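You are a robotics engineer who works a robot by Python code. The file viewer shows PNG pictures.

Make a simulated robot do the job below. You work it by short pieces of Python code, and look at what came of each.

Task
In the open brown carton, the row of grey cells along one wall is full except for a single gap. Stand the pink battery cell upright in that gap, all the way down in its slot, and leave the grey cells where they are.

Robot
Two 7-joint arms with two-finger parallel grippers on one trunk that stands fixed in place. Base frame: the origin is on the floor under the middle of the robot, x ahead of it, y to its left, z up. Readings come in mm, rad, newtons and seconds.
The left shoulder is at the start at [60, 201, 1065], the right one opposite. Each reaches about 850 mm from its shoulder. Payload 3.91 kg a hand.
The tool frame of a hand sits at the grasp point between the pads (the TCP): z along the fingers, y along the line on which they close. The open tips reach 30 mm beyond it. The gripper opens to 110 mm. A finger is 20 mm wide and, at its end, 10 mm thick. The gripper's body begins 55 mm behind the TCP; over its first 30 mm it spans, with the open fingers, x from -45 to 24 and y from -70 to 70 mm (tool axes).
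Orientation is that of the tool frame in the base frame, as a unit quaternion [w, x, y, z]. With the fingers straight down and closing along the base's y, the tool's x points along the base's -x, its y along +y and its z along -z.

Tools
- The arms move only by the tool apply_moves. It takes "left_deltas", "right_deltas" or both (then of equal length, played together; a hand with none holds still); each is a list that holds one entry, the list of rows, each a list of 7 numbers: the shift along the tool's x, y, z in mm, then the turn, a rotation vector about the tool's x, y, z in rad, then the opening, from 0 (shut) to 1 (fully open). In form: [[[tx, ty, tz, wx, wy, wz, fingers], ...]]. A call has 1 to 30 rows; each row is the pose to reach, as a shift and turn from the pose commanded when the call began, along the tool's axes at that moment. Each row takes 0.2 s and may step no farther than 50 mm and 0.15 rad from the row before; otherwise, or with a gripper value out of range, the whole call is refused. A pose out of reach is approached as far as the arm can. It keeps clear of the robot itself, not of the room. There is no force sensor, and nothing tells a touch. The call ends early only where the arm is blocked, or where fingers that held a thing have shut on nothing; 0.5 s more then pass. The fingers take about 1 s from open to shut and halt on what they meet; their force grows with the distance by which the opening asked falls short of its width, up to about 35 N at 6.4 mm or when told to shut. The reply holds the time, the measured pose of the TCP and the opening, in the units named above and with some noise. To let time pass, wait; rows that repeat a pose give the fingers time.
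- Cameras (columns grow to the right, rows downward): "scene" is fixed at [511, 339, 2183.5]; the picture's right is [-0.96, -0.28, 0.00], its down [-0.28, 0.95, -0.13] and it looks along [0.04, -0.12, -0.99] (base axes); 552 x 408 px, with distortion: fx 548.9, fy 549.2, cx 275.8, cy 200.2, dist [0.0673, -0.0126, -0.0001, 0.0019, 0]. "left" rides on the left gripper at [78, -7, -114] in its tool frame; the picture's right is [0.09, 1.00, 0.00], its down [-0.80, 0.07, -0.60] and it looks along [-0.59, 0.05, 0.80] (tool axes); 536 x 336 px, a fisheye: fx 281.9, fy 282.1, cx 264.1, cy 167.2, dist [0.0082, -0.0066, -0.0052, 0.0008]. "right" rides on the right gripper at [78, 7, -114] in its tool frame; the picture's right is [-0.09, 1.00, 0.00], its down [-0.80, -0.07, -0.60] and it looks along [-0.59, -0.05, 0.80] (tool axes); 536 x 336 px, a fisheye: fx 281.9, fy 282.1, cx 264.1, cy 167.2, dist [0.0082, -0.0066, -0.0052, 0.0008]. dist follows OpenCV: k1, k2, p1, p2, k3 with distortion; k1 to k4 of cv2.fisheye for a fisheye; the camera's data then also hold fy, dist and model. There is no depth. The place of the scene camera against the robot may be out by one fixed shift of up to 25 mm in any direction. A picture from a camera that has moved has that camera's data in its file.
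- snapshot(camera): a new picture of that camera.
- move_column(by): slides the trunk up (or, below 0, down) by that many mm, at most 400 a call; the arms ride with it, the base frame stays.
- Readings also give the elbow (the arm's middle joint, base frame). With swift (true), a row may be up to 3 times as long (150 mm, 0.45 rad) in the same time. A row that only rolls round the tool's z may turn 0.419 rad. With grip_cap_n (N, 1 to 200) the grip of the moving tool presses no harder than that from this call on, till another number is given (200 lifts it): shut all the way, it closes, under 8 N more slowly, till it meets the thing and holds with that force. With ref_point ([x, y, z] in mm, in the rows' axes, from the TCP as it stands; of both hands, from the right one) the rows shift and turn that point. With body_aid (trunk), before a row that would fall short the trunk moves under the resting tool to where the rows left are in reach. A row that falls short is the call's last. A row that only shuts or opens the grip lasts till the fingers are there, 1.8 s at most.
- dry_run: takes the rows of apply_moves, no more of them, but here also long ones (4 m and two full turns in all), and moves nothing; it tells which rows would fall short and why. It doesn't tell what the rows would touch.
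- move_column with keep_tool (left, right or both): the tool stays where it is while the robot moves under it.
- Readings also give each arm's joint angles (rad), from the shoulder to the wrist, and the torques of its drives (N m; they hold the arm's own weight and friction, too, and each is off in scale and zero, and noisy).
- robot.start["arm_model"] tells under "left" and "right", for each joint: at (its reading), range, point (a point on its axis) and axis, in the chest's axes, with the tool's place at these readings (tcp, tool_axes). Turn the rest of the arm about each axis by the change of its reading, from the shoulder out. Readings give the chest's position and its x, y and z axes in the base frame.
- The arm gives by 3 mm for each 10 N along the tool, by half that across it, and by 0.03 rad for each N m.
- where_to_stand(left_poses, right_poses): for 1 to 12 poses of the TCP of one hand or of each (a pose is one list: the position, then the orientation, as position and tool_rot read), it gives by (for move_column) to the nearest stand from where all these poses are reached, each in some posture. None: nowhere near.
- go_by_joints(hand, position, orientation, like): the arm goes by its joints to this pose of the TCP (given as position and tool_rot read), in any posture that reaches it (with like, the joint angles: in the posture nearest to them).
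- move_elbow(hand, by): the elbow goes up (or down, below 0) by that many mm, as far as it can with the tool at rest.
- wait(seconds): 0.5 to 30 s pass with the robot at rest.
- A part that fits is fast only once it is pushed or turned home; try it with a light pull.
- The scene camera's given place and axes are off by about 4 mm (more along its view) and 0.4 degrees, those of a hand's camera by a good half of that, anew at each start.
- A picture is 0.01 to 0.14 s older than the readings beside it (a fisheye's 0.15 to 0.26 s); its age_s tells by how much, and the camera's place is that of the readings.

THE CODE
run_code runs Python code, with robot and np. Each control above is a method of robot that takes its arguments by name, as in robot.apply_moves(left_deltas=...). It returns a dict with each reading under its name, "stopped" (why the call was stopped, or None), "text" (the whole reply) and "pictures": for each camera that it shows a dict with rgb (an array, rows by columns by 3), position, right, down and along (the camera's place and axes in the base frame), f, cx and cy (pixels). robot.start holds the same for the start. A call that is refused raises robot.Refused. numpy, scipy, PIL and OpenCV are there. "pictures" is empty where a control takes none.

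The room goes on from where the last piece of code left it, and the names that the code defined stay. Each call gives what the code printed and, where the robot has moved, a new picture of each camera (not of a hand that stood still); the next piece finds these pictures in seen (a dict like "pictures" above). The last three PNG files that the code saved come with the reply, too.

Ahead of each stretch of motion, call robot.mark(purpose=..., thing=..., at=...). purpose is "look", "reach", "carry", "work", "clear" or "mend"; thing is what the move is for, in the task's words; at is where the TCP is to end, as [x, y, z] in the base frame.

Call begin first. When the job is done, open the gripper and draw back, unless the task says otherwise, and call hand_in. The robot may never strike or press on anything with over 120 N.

Request:
begin()

```text
The code runs in /workdir/runs/start0.
clock: 0.0
left_position: [390.1, 325.4, 1119.6]
left_tool_rot: [0.0, -0.001, 1.0, 0.0]
left_gripper_width: 109.9
left_joint angles: [0.04, 0.065, -0.044, 1.67, -0.353, 1.386, -0.021]
left_joint torques: [-2.64, -7.5, 2.22, -5.99, 0.0, 0.04, 0.07]
left_elbow: [81.8, 317.4, 1382.2]
right_position: [418.8, -346.8, 1164.2]
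right_tool_rot: [-0.001, 0.0, 1.0, 0.001]
right_gripper_width: 109.8
right_joint angles: [-0.052, 0.136, -0.166, 1.435, -0.326, 1.534, -0.105]
right_joint torques: [-2.28, -7.52, 2.12, -5.42, -0.01, 0.11, -0.03]
right_elbow: [106.0, -312.3, 1379.9]
trunk travel left (down, up): [-509.0, 81.0]
chest position: [2.1, -0.5, 1064.6]
chest axes: [[1.0, 0.0004, -0.0013], [-0.0004, 1.0, 0.0], [0.0013, 0.0, 1.0]]
at 0 s; pictures: scene, right, left
```

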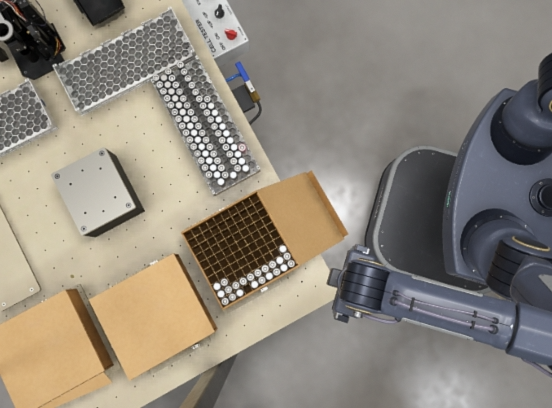

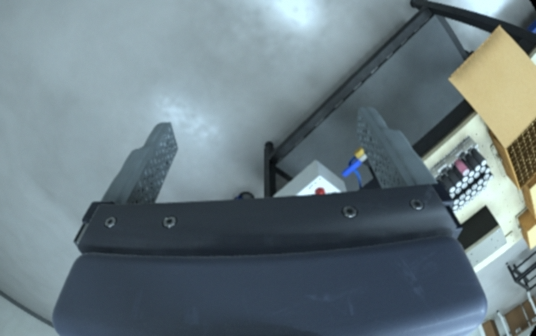

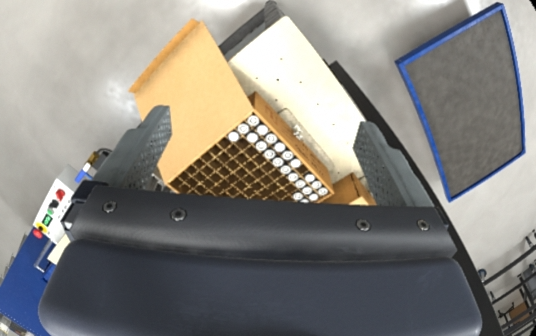

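```python
from PIL import Image
import cv2, json
S=robot.start
print(S.keys())
for k,v in S['pictures'].items():
    print(k,{a:(b if a!='rgb' else b.shape) for a,b in v.items()})
print(S['arm_model'])
def crop(p,box,sc,name):
    im=Image.fromarray(p['rgb']).crop(box); im=im.resize((im.width*sc,im.height*sc),Image.BICUBIC); im.save(name)
P=S['pictures']
crop(P['scene'],(170,160,350,320),6,'a.png')
crop(P['scene'],(140,40,280,210),6,'b.png')
crop(P['left'],(160,80,380,220),5,'c.png')
```

```text
dict_keys(['stopped', 'text', 'clock', 'left_position', 'left_tool_rot', 'left_gripper_width', 'left_joint angles', 'left_joint torques', 'left_elbow', 'right_position', 'right_tool_rot', 'right_gripper_width', 'right_joint angles', 'right_joint torques', 'right_elbow', 'trunk travel left (down, up)', 'chest position', 'chest axes', 'pictures', 'arm_model'])
scene {'position': array([ 511. ,  339. , 2183.5]), 'right': array([-0.9588, -0.284 ,  0.    ]), 'down': array([-0.2818,  0.9512, -0.1256]), 'along': array([ 0.0357, -0.1204, -0.9921]), 'f': 548.9, 'cx': 275.8, 'cy': 200.2, 'fy': 549.2, 'dist': array([ 0.0673, -0.0126, -0.0001,  0.0019,  0.    ]), 'model': 'radial', 'age_s': 0.042, 'rgb': (408, 552, 3)}
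right {'position': array([ 341.5, -340.1, 1277.6]), 'right': array([ 8.760e-02,  9.962e-01, -1.000e-04]), 'down': array([ 0.8017, -0.0704,  0.5936]), 'along': array([ 0.5913, -0.0521, -0.8048]), 'f': 281.9, 'cx': 264.1, 'cy': 167.2, 'fy': 282.1, 'dist': array([ 0.0082, -0.0066, -0.0052,  0.0008]), 'model': 'fisheye', 'age_s': 0.222, 'rgb': (336, 536, 3)}
left {'position': array([ 312.7,  319.5, 1233.9]), 'right': array([-9.080e-02,  9.958e-01,  5.000e-04]), 'down': array([0.8009, 0.0728, 0.5944]), 'along': array([ 0.5919,  0.0544, -0.8042]), 'f': 281.9, 'cx': 264.1, 'cy': 167.2, 'fy': 282.1, 'dist': array([ 0.0082, -0.0066, -0.0052,  0.0008]), 'model': 'fisheye', 'age_s': 0.215, 'rgb': (336, 536, 3)}
{'left': {'at': [0.04049, 0.06528, -0.04294, 1.6708, -0.35203, 1.38649, -0.02094], 'range': [[-2.25147, 2.25147], [-1.46608, 2.05949], [-2.56563, 2.56563], [0.03491, 2.6529], [-2.86234, 2.86234], [-2.00713, 2.00713], [-3.00197, 3.00197]], 'point': [[58.8, 146.2, -150.9], [58.6, 201.4, 0.3], [65.1, 236.4, 95.3], [80.2, 317.9, 316.9], [178.4, 320.0, 298.7], [387.0, 324.5, 260.2], [387.1, 324.5, 190.2]], 'axis': [[-0.0012, 0.3429, 0.9394], [-0.0401, 0.9386, -0.3427], [-0.064, -0.3447, -0.9366], [-0.0829, 0.9371, -0.3392], [-0.9832, -0.0212, 0.1816], [-0.0215, 0.9998, -0.0001], [-0.0016, 0.0, 1.0]], 'slides': [False, False, False, False, False, False, False], 'tcp': [387.3, 324.5, 55.2], 'tool_axes': [[-1.0, -0.0005, -0.0016], [-0.0005, 1.0, 0.0], [0.0016, 0.0, -1.0]]}, 'right': {'at': [-0.05323, 0.13631, -0.16528, 1.43518, -0.3255, 1.5338, -0.10437], 'range': [[-2.25147, 2.25147], [-1.46608, 2.05949], [-2.56563, 2.56563], [0.03491, 2.6529], [-2.86234, 2.86234], [-2.00713, 2.00713], [-3.00197, 3.00197]], 'point': [[58.8, -146.2, -150.9], [58.6, -201.4, 0.3], [72.2, -235.1, 94.9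], [104.0, -313.9, 315.8], [203.3, -324.3, 312.2], [414.1, -346.4, 304.7], [414.3, -346.4, 234.7]], 'axis': [[0.0012, 0.3429, -0.9394], [-0.0536, 0.938, 0.3423], [0.1344, -0.3329, 0.9333], [0.11, 0.9411, 0.3198], [0.994, -0.1041, -0.0353], [0.1042, 0.9946, 0.0002], [0.0017, 0.0, -1.0]], 'slides': [False, False, False, False, False, False, False], 'tcp': [414.5, -346.4, 99.7], 'tool_axes': [[-1.0, -0.0001, -0.0017], [-0.0001, 1.0, 0.0], [0.0017, 0.0, -1.0]]}}
at 0 s; pictures: a.png, b.png, c.png
```

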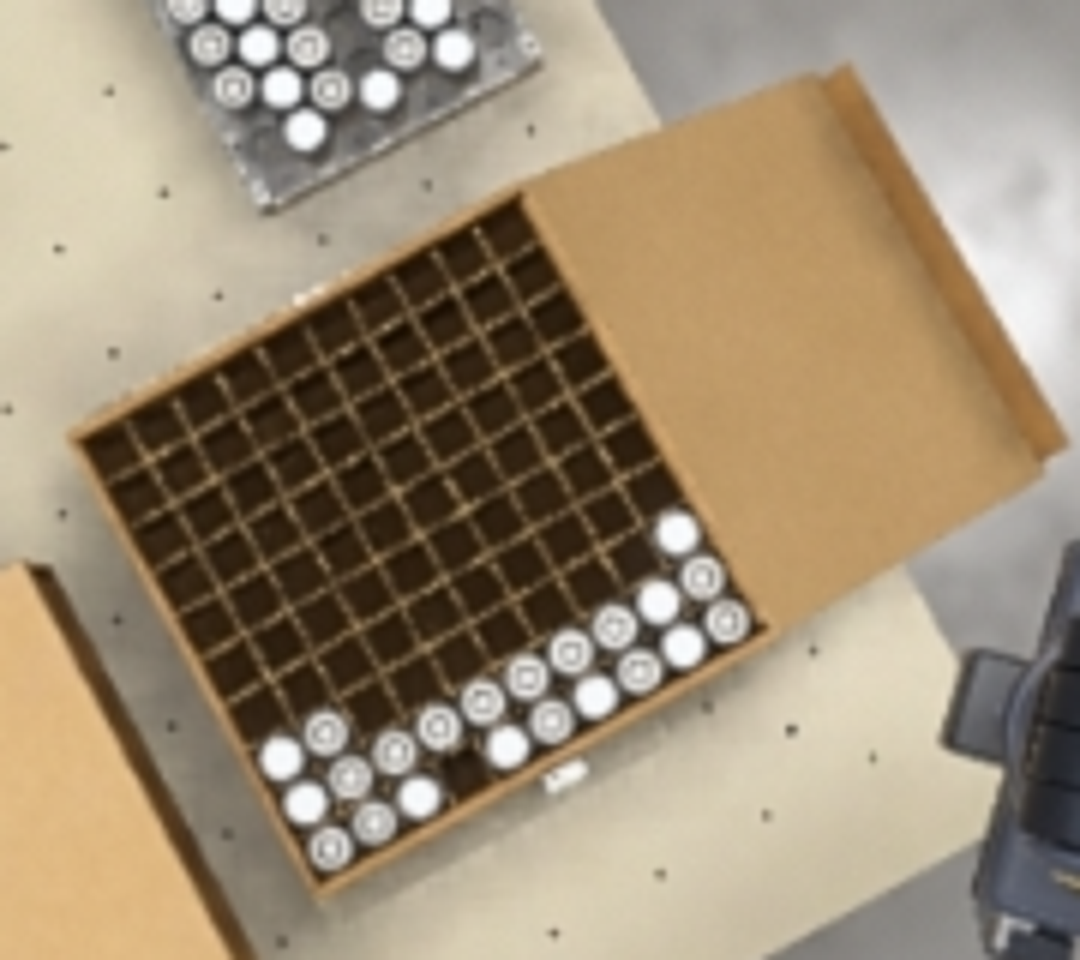

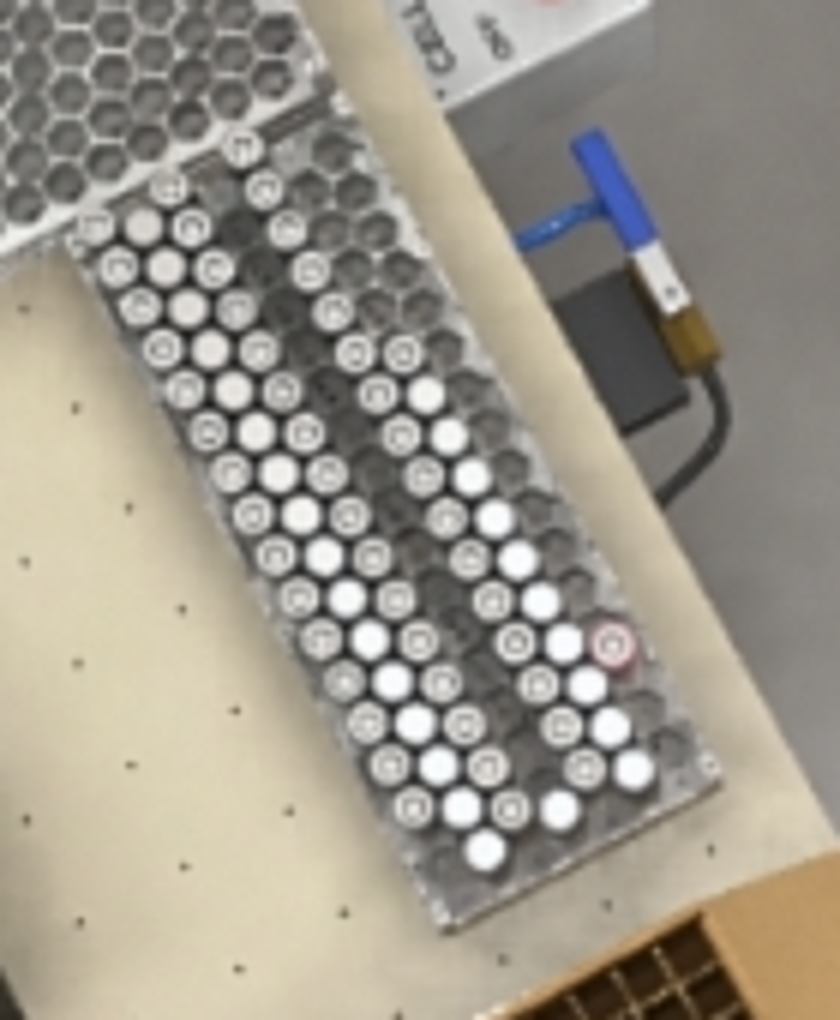

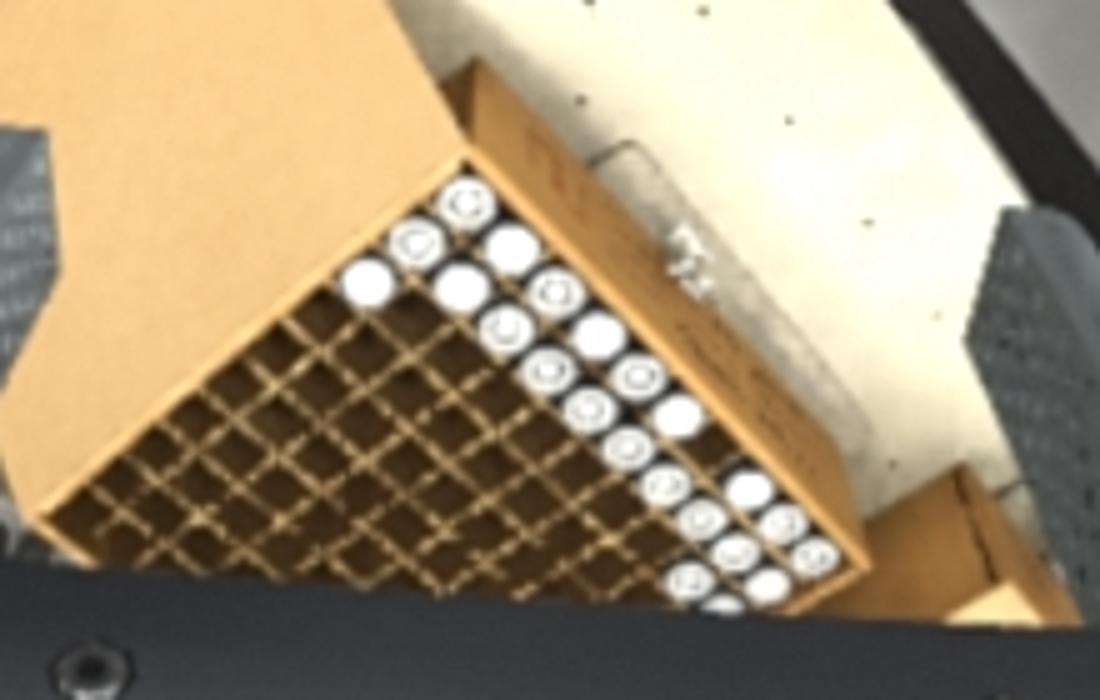

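```python
from scipy.spatial.transform import Rotation as Rot
from scipy.optimize import least_squares
np.set_printoptions(precision=3,suppress=True,linewidth=150)
def Kof(p): return np.array([[p['f'],0,p['cx']],[0,p['fy'],p['cy']],[0,0,1.]])
def Rof(p): return np.stack([p['right'],p['down'],p['along']],1)
def ray(p,uv):
    uv=np.array(uv,float).reshape(-1,1,2)
    if p['model']=='fisheye': n=cv2.fisheye.undistortPoints(uv,Kof(p),np.array(p['dist'],float))
    else: n=cv2.undistortPoints(uv,Kof(p),np.array(p['dist'],float))
    n=n.reshape(-1,2); d=np.c_[n,np.ones(len(n))]@Rof(p).T
    d/=np.linalg.norm(d,axis=1)[:,None]
    return d[0] if len(d)==1 else d
def proj(p,X):
    X=np.array(X,float).reshape(-1,3); c=(X-p['position'])@Rof(p)
    if p['model']=='fisheye':
        r=np.hypot(c[:,0],c[:,1]); th=np.arctan2(r,c[:,2]); k=p['dist']
        td=th*(1+k[0]*th**2+k[1]*th**4+k[2]*th**6+k[3]*th**8); s=td/np.maximum(r,1e-9)
        o=np.c_[p['f']*c[:,0]*s+p['cx'],p['fy']*c[:,1]*s+p['cy']]
    else: o=cv2.projectPoints(c,np.zeros(3),np.zeros(3),Kof(p),np.array(p['dist'],float))[0].reshape(-1,2)
    return o[0] if len(o)==1 else o
def atz(p,uv,z):
    d=ray(p,uv); t=(z-p['position'][2])/d[...,2]
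    return p['position']+d*(t[...,None] if np.ndim(t) else t)
def tri(*obs):
    A=np.zeros((3,3));b=np.zeros(3);L=[]
    for p,uv in obs:
        d=ray(p,uv);M=np.eye(3)-np.outer(d,d);A+=M;b+=M@p['position'];L.append((M,p['position']))
    X=np.linalg.solve(A,b); return X,[round(float(np.linalg.norm(M@(X-o))),1) for M,o in L]
def un(box,sc,uv): return np.array([box[0]+(uv[0]+.5)/sc-.5,box[1]+(uv[1]+.5)/sc-.5])
sa=[(727,621),(683,647),(640,671),(596,696),(551,721),(507,747),(419,797),(374,822),(329,848),(702,578),(677,533)]
sc_=[(465,202),(511,247),(556,292),(599,335),(639,376),(678,415),(749,489),(783,524),(814,556),(416,242),(367,283)]
for a,c in zip(sa,sc_):
    print(tri((P['scene'],un((170,160),6,a)),(P['left'],un((160,80),5,c))))
crop(P['right'],(410,100,536,240),7,'a.png')
crop(P['left'],(110,0,380,220),4,'b.png')
crop(P['scene'],(0,0,552,408),2,'c.png')
```

```text
(array([482.107, 317.145, 901.237]), [2.8, 2.8])
(array([495.491, 330.988, 899.651]), [2.2, 2.2])
(array([508.716, 344.535, 899.308]), [2.3, 2.3])
(array([522.239, 358.336, 898.246]), [2.1, 2.1])
(array([536.197, 372.121, 896.425]), [1.8, 1.8])
(array([549.695, 386.14 , 895.206]), [1.4, 1.4])
(array([576.872, 413.609, 893.382]), [1.0, 1.0])
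(array([590.766, 427.629, 892.471]), [1.0, 1.0])
(array([604.701, 441.737, 890.825]), [0.7, 0.7])
(array([496.124, 304.407, 899.388]), [3.2, 3.2])
(array([510.488, 290.985, 898.412]), [3.7, 3.7])
at 0 s; pictures: a.png, b.png, c.png
```

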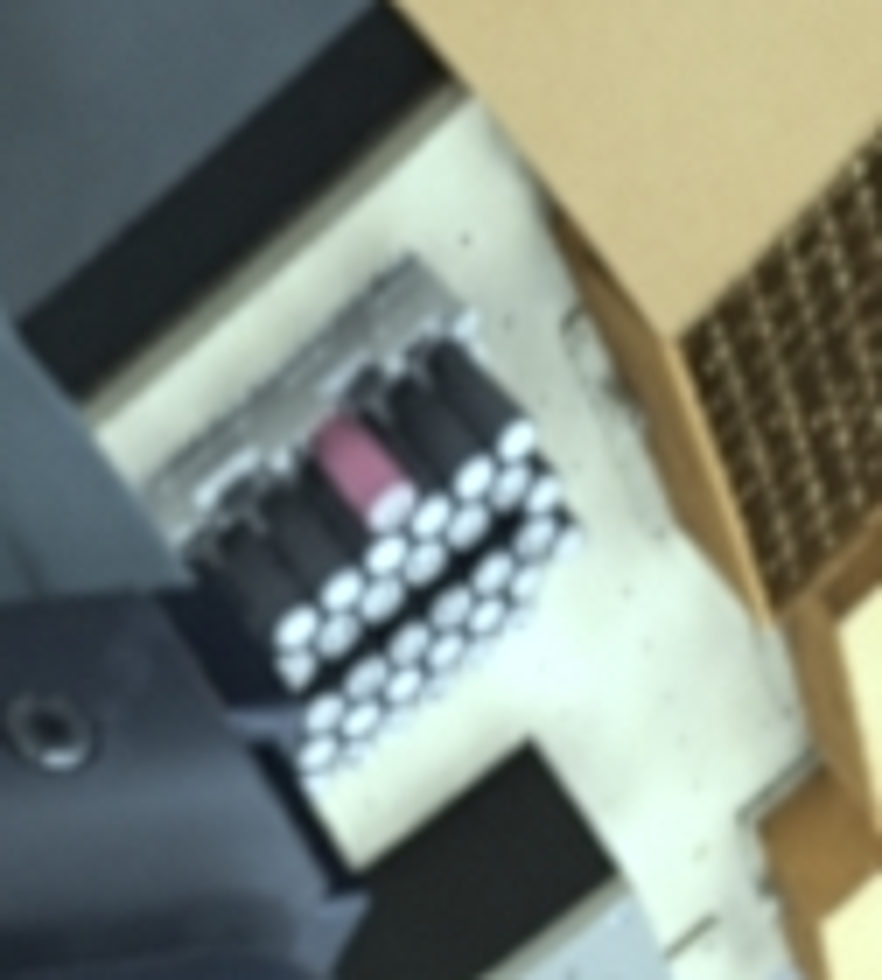

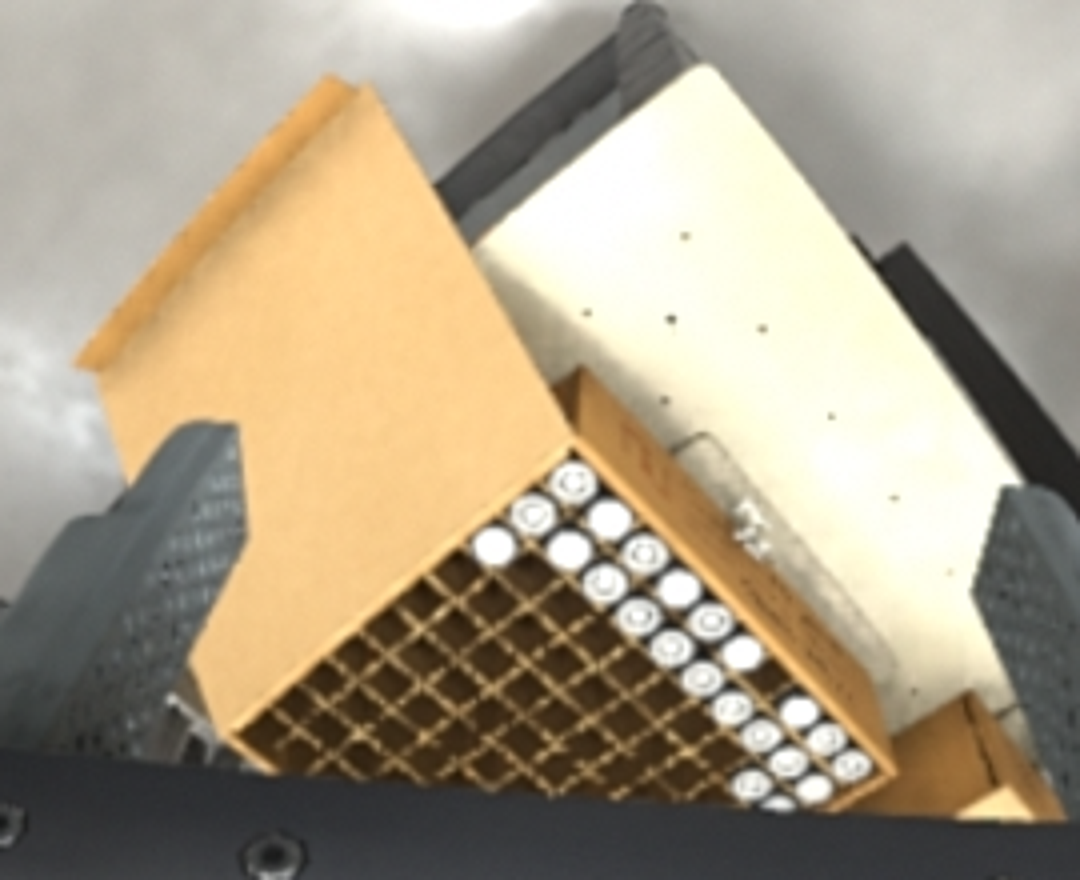

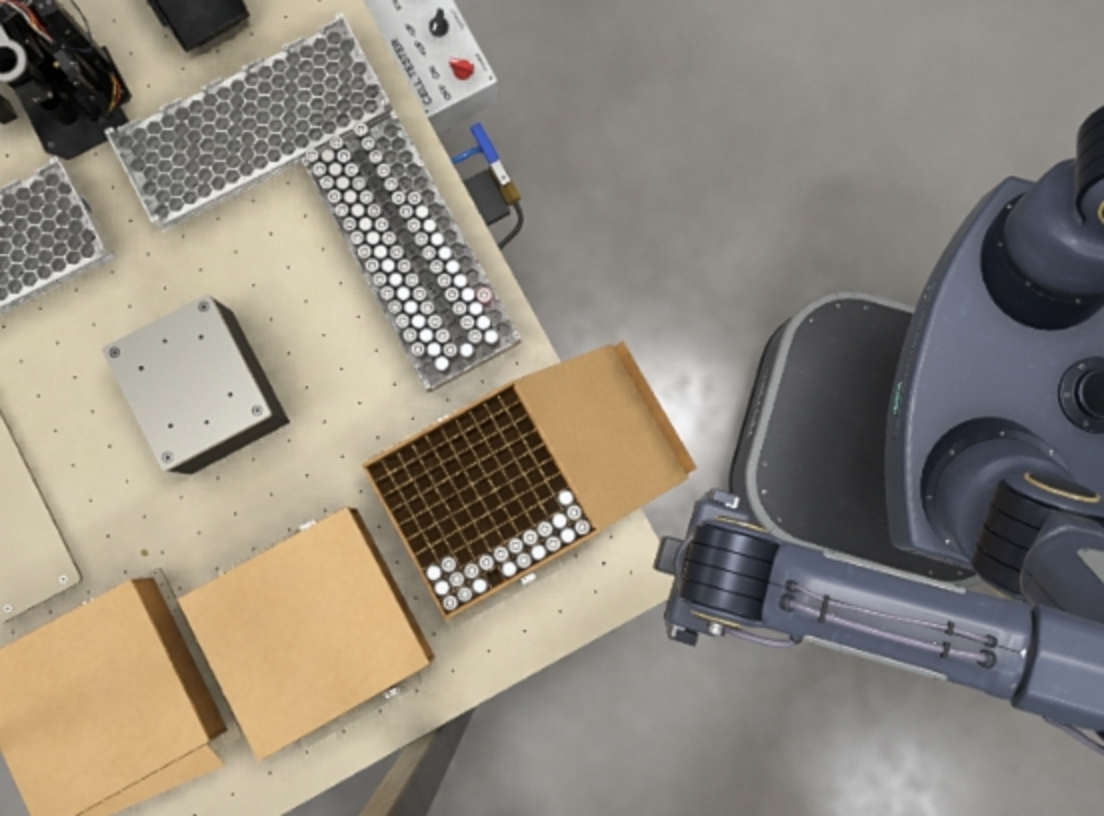

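```python
def adj(p,dp,dr):
    q=dict(p); R=Rot.from_rotvec(dr).as_matrix()
    q['position']=p['position']+dp
    for k in('right','down','along'): q[k]=R@p[k]
    return q
obs=[]
for a,c in zip(sa,sc_): obs.append({'scene':un((170,160),6,a),'left':un((160,80),5,c)})
names=['cornerA','cornerB','cornerC','cornerD','pink','lid1','lid2','w1','hole1','hole2','hole3','hole4','hole5']
obs.append({'scene':un((170,160),6,(524,189)),'left':un((160,80),5,(35,520)),'right':un((410,100),7,(674,341))})
obs.append({'scene':un((170,160),6,(770,630)),'left':un((160,80),5,(466,150))})
obs.append({'scene':un((170,160),6,(321,892)),'left':un((160,80),5,(864,570))})
obs.append({'scene':un((170,160),6,(74,439)),'right':un((410,100),7,(774,618))})
obs.append({'scene':un((140,40),6,(612,645)),'right':un((410,100),7,(391,507))})
obs.append({'scene':un((170,160),6,(850,64)),'left':un((110,0),4,(76,362)),'right':np.array([448.5,79.5])})
obs.append({'scene':un((170,160),6,(1069,443)),'left':un((110,0),4,(330,73)),'right':np.array([499.5,26])})
obs.append({'scene':un((140,40),6,(633,769)),'right':un((410,100),7,(517,437))})
for a,b in [((814,651),(587,313)),((791,730),(671,319)),((873,757),(685,236)),((767,815),(762,329)),((660,875),(831,416))]:
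    obs.append({'scene':un((170,160),6,a),'left':un((110,0),4,b)})
cams=['scene','left','right']
X0=np.array([tri(*[(P[k],u) for k,u in o.items()])[0] for o in obs])
def f(x):
    C={k:adj(P[k],x[6*i:6*i+3],x[6*i+3:6*i+6]) for i,k in enumerate(cams)}
    X=x[18:].reshape(-1,3); r=[]
    for j,(o,Xi) in enumerate(zip(obs,X)):
        for k,u in o.items(): r+=list((proj(C[k],Xi)-u)/(0.3 if j<11 else 0.6))
    r+=list(x[0:3]/14)+list(x[3:6]/.005)+list(x[6:9]/1.5)+list(x[9:12]/.003)+list(x[12:15]/1.5)+list(x[15:18]/.003)
    r+=list((X[:11,2]-X[:11,2].mean())/.2)+list((X[11:15,2]-X[11:15,2].mean())/.5)+list((X[-5:,2]-X[-5:,2].mean())/.3)
    return np.array(r)
s=least_squares(f,np.r_[np.zeros(18),X0.ravel()],loss='soft_l1')
print(s.cost,s.x[:18].reshape(3,6))
for n,X in zip(list(range(11))+names,s.x[18:].reshape(-1,3)): print(n,X)
C0={k:adj(P[k],s.x[6*i:6*i+3],s.x[6*i+3:6*i+6]) for i,k in enumerate(cams)}
print(np.round(s.fun,1))
```

```text
15.389850814875725 [[14.619  3.518 -1.939  0.002 -0.002  0.005]
 [ 1.852 -0.04  -0.624 -0.001 -0.002  0.   ]
 [-2.467  0.     0.652  0.003  0.002  0.002]]
0 [499.301 319.781 871.995]
1 [512.895 334.283 871.989]
2 [526.726 348.725 872.004]
3 [540.543 363.227 872.008]
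4 [554.435 377.491 871.996]
5 [568.037 391.979 871.994]
6 [595.525 420.347 872.   ]
7 [609.49  434.815 872.001]
8 [623.138 449.061 871.981]
9 [513.579 306.46  871.997]
10 [528.473 292.534 872.012]
cornerA [627.196 179.729 877.152]
cornerB [480.97  318.737 877.039]
cornerC [622.165 465.942 877.208]
cornerD [766.609 326.002 877.017]
pink [694.846  84.344 863.709]
lid1 [516.582  65.817 735.667]
lid2 [375.403 201.661 742.068]
w1 [670.873 131.333 864.473]
hole1 [459.891 320.194 798.854]
hole2 [459.5   353.934 798.847]
hole3 [424.225 355.286 798.853]
hole4 [459.571 390.703 798.855]
hole5 [494.702 426.02  798.848]
[ 0.2 -0.3  0.2  0.1  0.4 -0.6  0.4  0.2 -0.2  0.1 -0.1 -0.1 -0.3  0.3 -0.2 -0.2  0.   0.2 -0.1  0.1  0.1  0.   0.   0.1 -0.  -0.1  0.  -0.  -0.1
  0.3 -0.2 -0.   0.4 -0.1  0.1  0.4  0.1 -0.3  0.2  0.  -0.4 -0.2  0.1 -0.3 -0.9  0.1 -0.3 -0.6  0.1  0.   0.9  0.4 -0.1  0.5 -0.9 -0.1 -0.1 -0.9
  0.6  0.1  0.2  1.8 -0.  -0.   0.  -0.  -1.3 -0.5 -0.1  0.2  0.4 -6.1  0.2  0.7 -0.2  1.  -0.  -0.9  0.3  0.3 -0.2  0.3 -0.1 -0.  -0.  -0.1  0.2
 -0.   0.   0.1 -0.1  0.3 -0.2 -0.  -0.2  0.4 -0.2 -0.1  0.1 -0.1  0.1  0.1  1.   0.3 -0.1  0.4 -0.5  0.9  1.2 -0.  -0.4 -0.3 -0.6  0.2 -1.6  0.
  0.4  0.8  0.8  0.7 -0.  -0.   0.   0.  -0.  -0.   0.   0.  -0.1 -0.   0.1  0.1 -0.1  0.2 -0.2  0.  -0.   0.   0.  -0. ]
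at 0 s; pictures: none, as the robot has not moved
```

```python
row=[(426,395),(448,436),(471,477),(494,518),(517,559),(541,601),(564,642),(587,684),(610,726),(633,769)]
W=atz(C0['scene'],[un((140,40),6,u) for u in row],864);print(W)
d=W[-1]-W[0];print(np.linalg.norm(d)/9,np.degrees(np.arctan2(d[1],d[0])))
pk=atz(C0['scene'],un((140,40),6,(612,645)),864);print(pk,np.cross(d/np.linalg.norm(d),pk-W[0]))
def q2R(q): return Rot.from_quat([q[1],q[2],q[3],q[0]])
def R2q(R): q=R.as_quat(); return [float(q[3]),float(q[0]),float(q[1]),float(q[2])]
Rdown=q2R([0,0,1,0])
def ori(yaw,lean=0): return Rot.from_euler('z',yaw,degrees=True)*Rdown*Rot.from_euler('y',-lean,degrees=True)
cmd_p=np.array(S['left_position']);cmd_R=q2R(S['left_tool_rot'])
def rowof(p,R,g): return [float(v) for v in np.r_[cmd_R.inv().apply(np.array(p)-cmd_p),(cmd_R.inv()*R).as_rotvec(),g]]
for lean in (0,6,10,15):
    R=ori(46,lean);print(lean,R.as_matrix()[:,2])
    ps=[[692,82,960],[692,82,882],[692,82,980],[582,406,980],[582,406,905]]
    print(robot.where_to_stand(left_poses=[p+R2q(R) for p in ps])['text'])
    print(robot.dry_run(left_deltas=[[rowof(p,R,.3) for p in ps]])['text'])
```

```text
[[798.958   6.57  864.   ]
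 [785.122  20.424 864.   ]
 [770.925  34.129 864.   ]
 [756.761  47.803 864.   ]
 [742.629  61.446 864.   ]
 [728.017  75.335 864.   ]
 [713.955  88.91  864.   ]
 [699.808 102.847 864.   ]
 [685.698 116.746 864.   ]
 [671.507 131.    864.   ]]
19.790983445210927 135.6872995723515
[694.836  84.454 864.   ] [ 0.     0.    17.008]
0 [ 0.  0. -1.]
by: None
every row is in reach
6 [ 0.073  0.075 -0.995]
by: None
every row is in reach
10 [ 0.121  0.125 -0.985]
by: None
every row is in reach
15 [ 0.18   0.186 -0.966]
by: None
every row is in reach
at 0 s; pictures: scene
```

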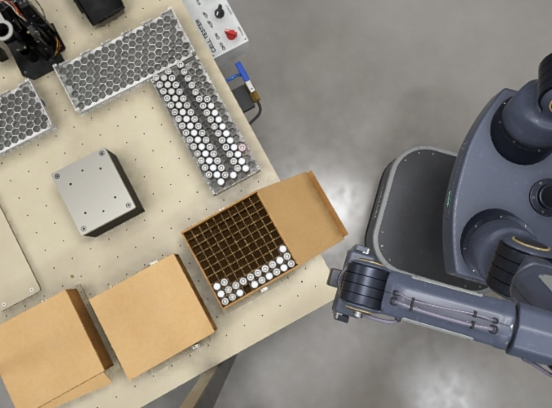

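```python
for lean in (0,10,20):
    R=ori(46,lean)
    for p in [[692,82,960],[692,82,882],[582,406,980],[582,406,905],[450,300,1000]]:
        print(lean,p,robot.where_to_stand(left_poses=[p+R2q(R)])['text'])
    for dx in (0,5,10,20,30,45):
        print(lean,dx,robot.dry_run(left_deltas=[[rowof([692+dx,82,z],R,.3) for z in (940,882)]])['text'])
```

```text
0 [692, 82, 960] by: None
0 [692, 82, 882] by: None
0 [582, 406, 980] by: 0.0
0 [582, 406, 905] by: 0.0
0 [450, 300, 1000] by: 0.0
0 0 every row is in reach
0 5 every row is in reach
0 10 left hand would fall short: row 1, 2 (row 1: joint 4 at its end (1 is at the shoulder); short by 8.0 mm and 0.017 rad; no clear posture reaches the last pose from here; it does with the tool turned by [0.0, -0.262, 0.0] rad about the base axes; with body_aid the robot looks for a place from which the rows are in reach)
0 20 left hand would fall short: row 1, 2 (row 1: joint 4 at its end (1 is at the shoulder); short by 21.0 mm and 0.035 rad; no clear posture reaches the last pose from here; it does with the tool turned by [-0.367, -0.384, 0.0] rad about the base axes; with body_aid the robot looks for a place from which the rows are in reach)
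0 30 left hand would fall short: row 1, 2 (row 1: joint 4 at its end (1 is at the shoulder); short by 34.0 mm and 0.052 rad; no clear posture reaches the last pose from here; it does with the tool turned by [-0.367, -0.384, 0.0] rad about the base axes; with body_aid the robot looks for a place from which the rows are in reach)
0 45 left hand would fall short: row 1, 2 (row 1: joint 4 at its end (1 is at the shoulder); short by 53.0 mm and 0.105 rad; no clear posture reaches the last pose from here; it does with the tool turned by [-0.367, -0.384, 0.0] rad about the base axes; with body_aid the robot looks for a place from which the rows are in reach)
10 [692, 82, 960] by: None
10 [692, 82, 882] by: None
10 [582, 406, 980] by: 0.0
10 [582, 406, 905] by: 0.0
10 [450, 300, 1000] by: 0.0
10 0 every row is in reach
10 5 every row is in reach
10 10 every row is in reach
10 20 every row is in reach
10 30 left hand would fall short: row 1, 2 (row 1: joint 4 at its end (1 is at the shoulder); short by 9.0 mm and 0.017 rad; no clear posture reaches the last pose from here; it does with the tool turned by [0.0, -0.262, -0.035] rad about the base axes; with body_aid the robot looks for a place from which the rows are in reach)
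10 45 left hand would fall short: row 1, 2 (row 1: joint 4 at its end (1 is at the shoulder); short by 26.0 mm and 0.052 rad; no clear posture reaches the last pose from here; it does with the tool turned by [-0.367, -0.367, -0.087] rad about the base axes; with body_aid the robot looks for a place from which the rows are in reach)
20 [692, 82, 960] by: 0.0
20 [692, 82, 882] by: 0.0
20 [582, 406, 980] by: 0.0
20 [582, 406, 905] by: 0.0
20 [450, 300, 1000] by: 0.0
20 0 every row is in reach
20 5 every row is in reach
20 10 every row is in reach
20 20 every row is in reach
20 30 every row is in reach
20 45 every row is in reach
at 0 s; pictures: scene
```

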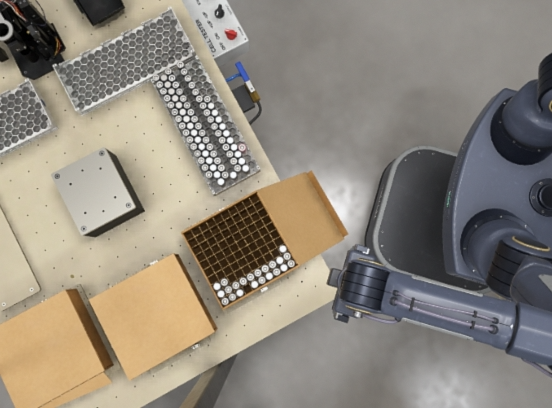

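```python
crop(P['left'],(100,95,190,195),10,'a.png')
crop(P['left'],(340,110,430,210),10,'b.png')
def camtool(p,pos,q):
    R=q2R(q).inv(); o=dict(p); o['position']=R.apply(p['position']-np.array(pos))
    for k in('right','down','along'): o[k]=R.apply(p[k])
    return o
CT=camtool(P['left'],S['left_position'],S['left_tool_rot']);print({k:CT[k] for k in('position','right','down','along')})
for i in range(3):
    r=robot.snapshot(camera='left');print(r['text'],r.keys(),{k:r['pictures']['left'][k] for k in('position','right','down','along')})
```

```text
{'position': array([  77.412,   -5.745, -114.3  ]), 'right': array([ 0.089,  0.996, -0.001]), 'down': array([-0.801,  0.071, -0.594]), 'along': array([-0.592,  0.053,  0.804])}
taken dict_keys(['stopped', 'text', 'taken', 'pictures']) {'position': array([ 312.7,  319.5, 1233.9]), 'right': array([-0.091,  0.996,  0.001]), 'down': array([0.801, 0.073, 0.594]), 'along': array([ 0.592,  0.054, -0.804])}
taken dict_keys(['stopped', 'text', 'taken', 'pictures']) {'position': array([ 312.7,  319.5, 1233.9]), 'right': array([-0.091,  0.996,  0.001]), 'down': array([0.801, 0.073, 0.594]), 'along': array([ 0.592,  0.054, -0.804])}
taken dict_keys(['stopped', 'text', 'taken', 'pictures']) {'position': array([ 312.7,  319.5, 1233.9]), 'right': array([-0.091,  0.996,  0.001]), 'down': array([0.801, 0.073, 0.594]), 'along': array([ 0.592,  0.054, -0.804])}
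at 0 s; pictures: a.png, b.png
```

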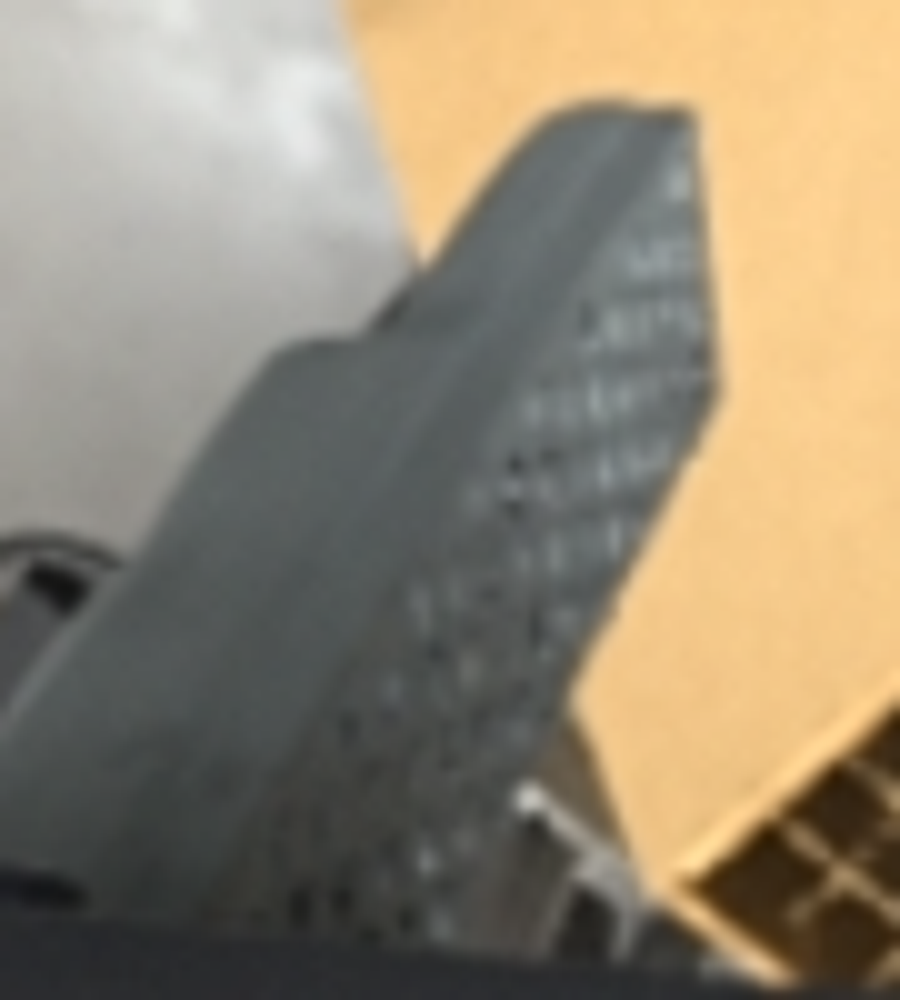

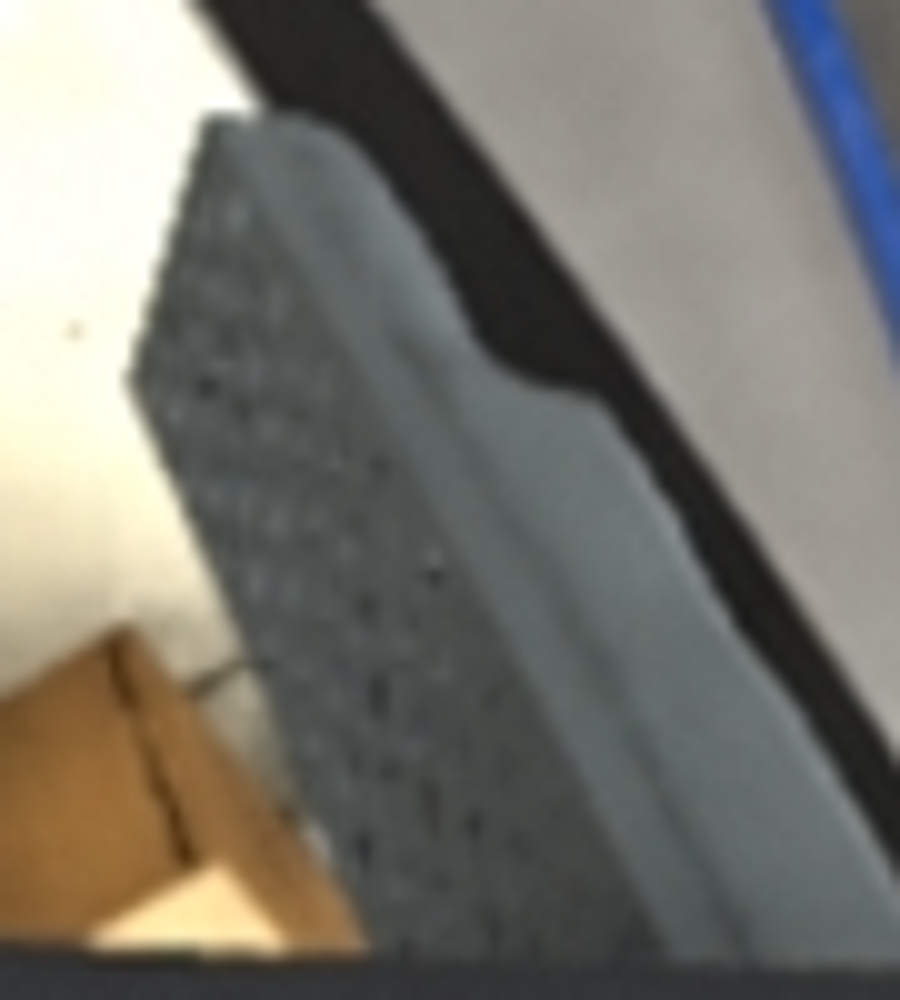

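```python
# nominal mount
a=np.arctan2(7,78)
CT0=dict(CT);CT0['position']=np.array([78,-7,-114.])
print({k:np.round(CT[k],4).tolist() for k in('right','down','along')})
tips={(10,-55,30):un((100,95),10,(694,107)),(-10,-55,30):un((100,95),10,(720,392)),(10,55,30):un((340,110),10,(204,113)),(-10,55,30):un((340,110),10,(124,380))}
for X,u in tips.items():
    d=ray(CT0,u); t=(X[1]-CT0['position'][1])/d[1]; t2=(30+114)/d[2]
    print(X,u,proj(CT0,X),CT0['position']+t*d,CT0['position']+t2*d)
for y,u in [(-55,un((100,95),10,(572,690))),(55,un((340,110),10,(372,945)))]:
    d=ray(CT0,u); t=(y-CT0['position'][1])/d[1];print(CT0['position']+t*d)
```

```text
{'right': [0.0888, 0.996, -0.0005], 'down': [-0.801, 0.0712, -0.5944], 'along': [-0.592, 0.0532, 0.8042]}
(10, -55, 30) [168.95 105.25] [170.191 106.999] [ 12.008 -55.     28.026] [ 11.09  -55.667  30.   ]
(-10, -55, 30) [171.55 133.75] [172.78  136.813] [ -6.825 -55.     28.249] [ -7.869 -55.591  30.   ]
(10, 55, 30) [359.95 120.85] [358.095 122.048] [11.937 55.    27.831] [10.927 55.948 30.   ]
(-10, 55, 30) [351.95 147.55] [349.987 150.146] [-6.913 55.    28.215] [-7.979 55.778 30.   ]
[ -7.53  -55.     -1.307]
[ -6.935  55.    -21.906]
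at 0 s; pictures: none, as the robot has not moved
```

```python
from scipy.spatial.transform import Slerp
def orth(M): U,_,V=np.linalg.svd(M); return U@V
Rm=orth(Rof(CT)); pm=np.array([77.6,-6.8,-114.])
def toolpose(p):
    R=orth(Rof(p))@Rm.T; return p['position']-R@pm,Rot.from_matrix(R)
cmd_p,cmd_R=toolpose(P['left']);cmd_g=1.0
log=[]
def play(ps,Rs,gs,**kw):
    global cmd_p,cmd_R,cmd_g
    rows=[rowof(p,R,g) for p,R,g in zip(ps,Rs,gs)]
    r=robot.apply_moves(left_deltas=[rows],**kw)
    cmd_p,cmd_R,cmd_g=np.array(ps[-1],float),Rs[-1],gs[-1]
    log.append(r)
    print('stopped',r['stopped'],{k:r[k] for k in('clock','left_position','left_tool_rot','left_gripper_width','left_joint angles','left_joint torques','chest position')})
    if 'left' in r['pictures']:
        p,R=toolpose(r['pictures']['left']);print('cmd',cmd_p,'cam-based',p,'rot err',(R*cmd_R.inv()).as_rotvec())
    return r
def ease(n): t=np.arange(1,n+1)/n; return t*t*(3-2*t)
def goto(p,R=None,g=None,n=6,**kw):
    R=cmd_R if R is None else R; g=cmd_g if g is None else g
    s=ease(n); sl=Slerp([0,1],Rot.concatenate([cmd_R,R]))
    return play([cmd_p+(np.array(p)-cmd_p)*t for t in s],[sl(t) for t in s],[cmd_g+(g-cmd_g)*t for t in s],**kw)
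def snap(cam='left',n=4):
    L=[robot.snapshot(camera=cam)['pictures'][cam] for i in range(n)]
    o=dict(L[-1]);o['f32']=np.mean([l['rgb'].astype(np.float32) for l in L],0);o['rgb']=o['f32'].round().astype(np.uint8);return o
V={'l0':snap(),'s0':snap('scene',6),'r0':snap('right')}
RG=ori(45.7,10)
robot.mark(purpose='reach',thing='pink battery cell',at=[688,77.5,881])
r=goto([686,76,950],RG,0.30,n=14)
V['l1']=snap()
crop(V['l1'],(0,0,536,336),2,'a.png');crop(V['l1'],(190,40,350,180),6,'b.png')
```

```text
stopped None {'clock': 4.0, 'left_position': [684.1, 73.6, 950.1], 'left_tool_rot': [0.081, -0.384, 0.919, 0.035], 'left_gripper_width': 34.0, 'left_joint angles': [-0.318, 1.246, -0.126, 0.581, -0.382, 1.34, 1.14], 'left_joint torques': [-7.39, -20.71, 0.61, -6.16, -0.18, -0.18, 0.05], 'chest position': [2.6, -1.5, 1065.0]}
at 4 s; pictures: scene, left, a.png, b.png
```

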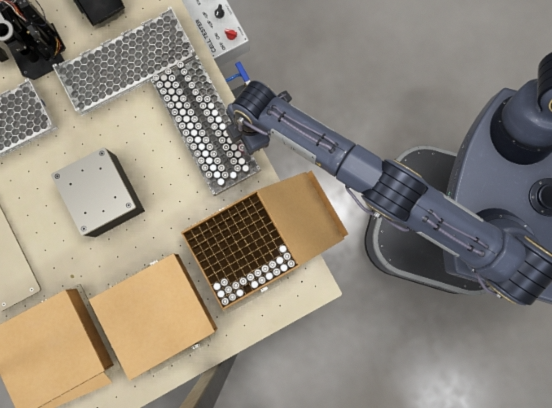

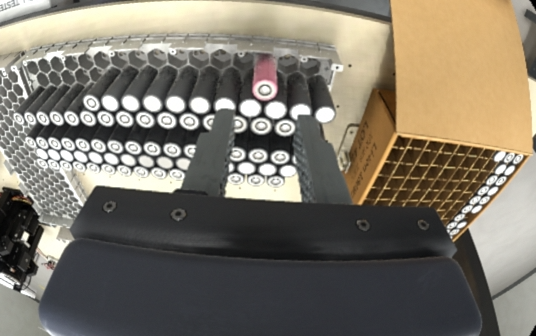

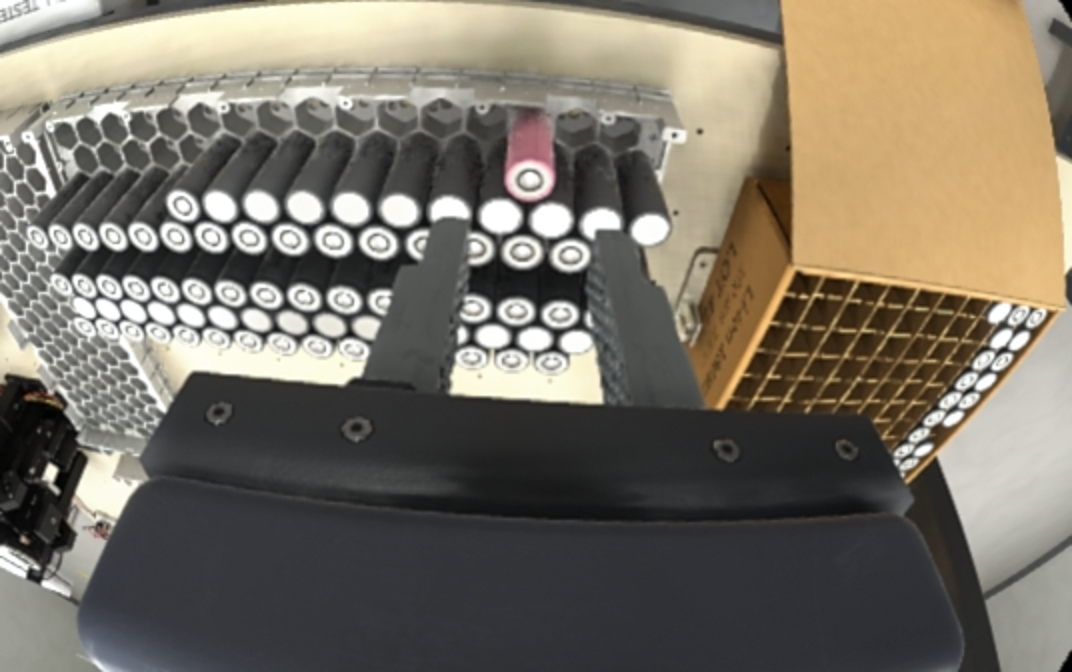

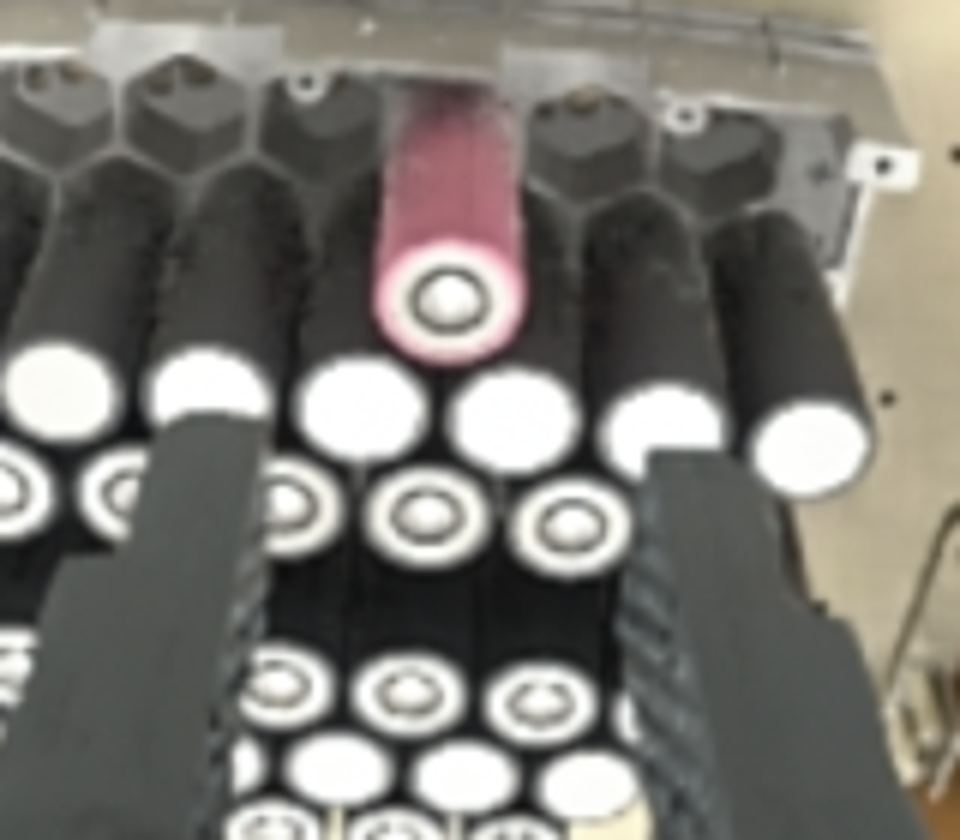

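```python
print(toolpose(V['l1'])[0],(toolpose(V['l1'])[1]*cmd_R.inv()).as_rotvec(),cmd_p)
print(camtool(V['l1'],r['left_position'],r['left_tool_rot'])['position'])
crop(V['l1'],(380,110,536,250),7,'a.png')
crop(V['l1'],(200,60,340,150),8,'b.png')
crop(V['s0'],(205,235,305,315),10,'c.png')
print(proj(V['l1'],s.x[18:].reshape(-1,3)))
```

```text
[683.755  75.996 950.589] [ 0.002 -0.001 -0.005] [686.  76. 950.]
[  76.027   -4.841 -114.255]
[[515.721 158.284]
 [507.265 169.708]
 [498.784 180.525]
 [490.474 190.686]
 [482.318 200.133]
 [474.586 208.956]
 [459.722 224.806]
 [452.599 232.073]
 [445.926 238.71 ]
 [506.86  157.115]
 [496.762 155.817]
 [395.356 135.075]
 [528.695 154.166]
 [448.644 244.728]
 [334.642 248.928]
 [261.248  89.123]
 [385.756 -64.426]
 [513.943  -5.604]
 [321.376 113.342]
 [509.262 107.462]
 [510.531 123.447]
 [527.27  113.918]
 [511.085 139.108]
 [494.923 161.851]]
at 4 s; pictures: a.png, b.png, c.png
```

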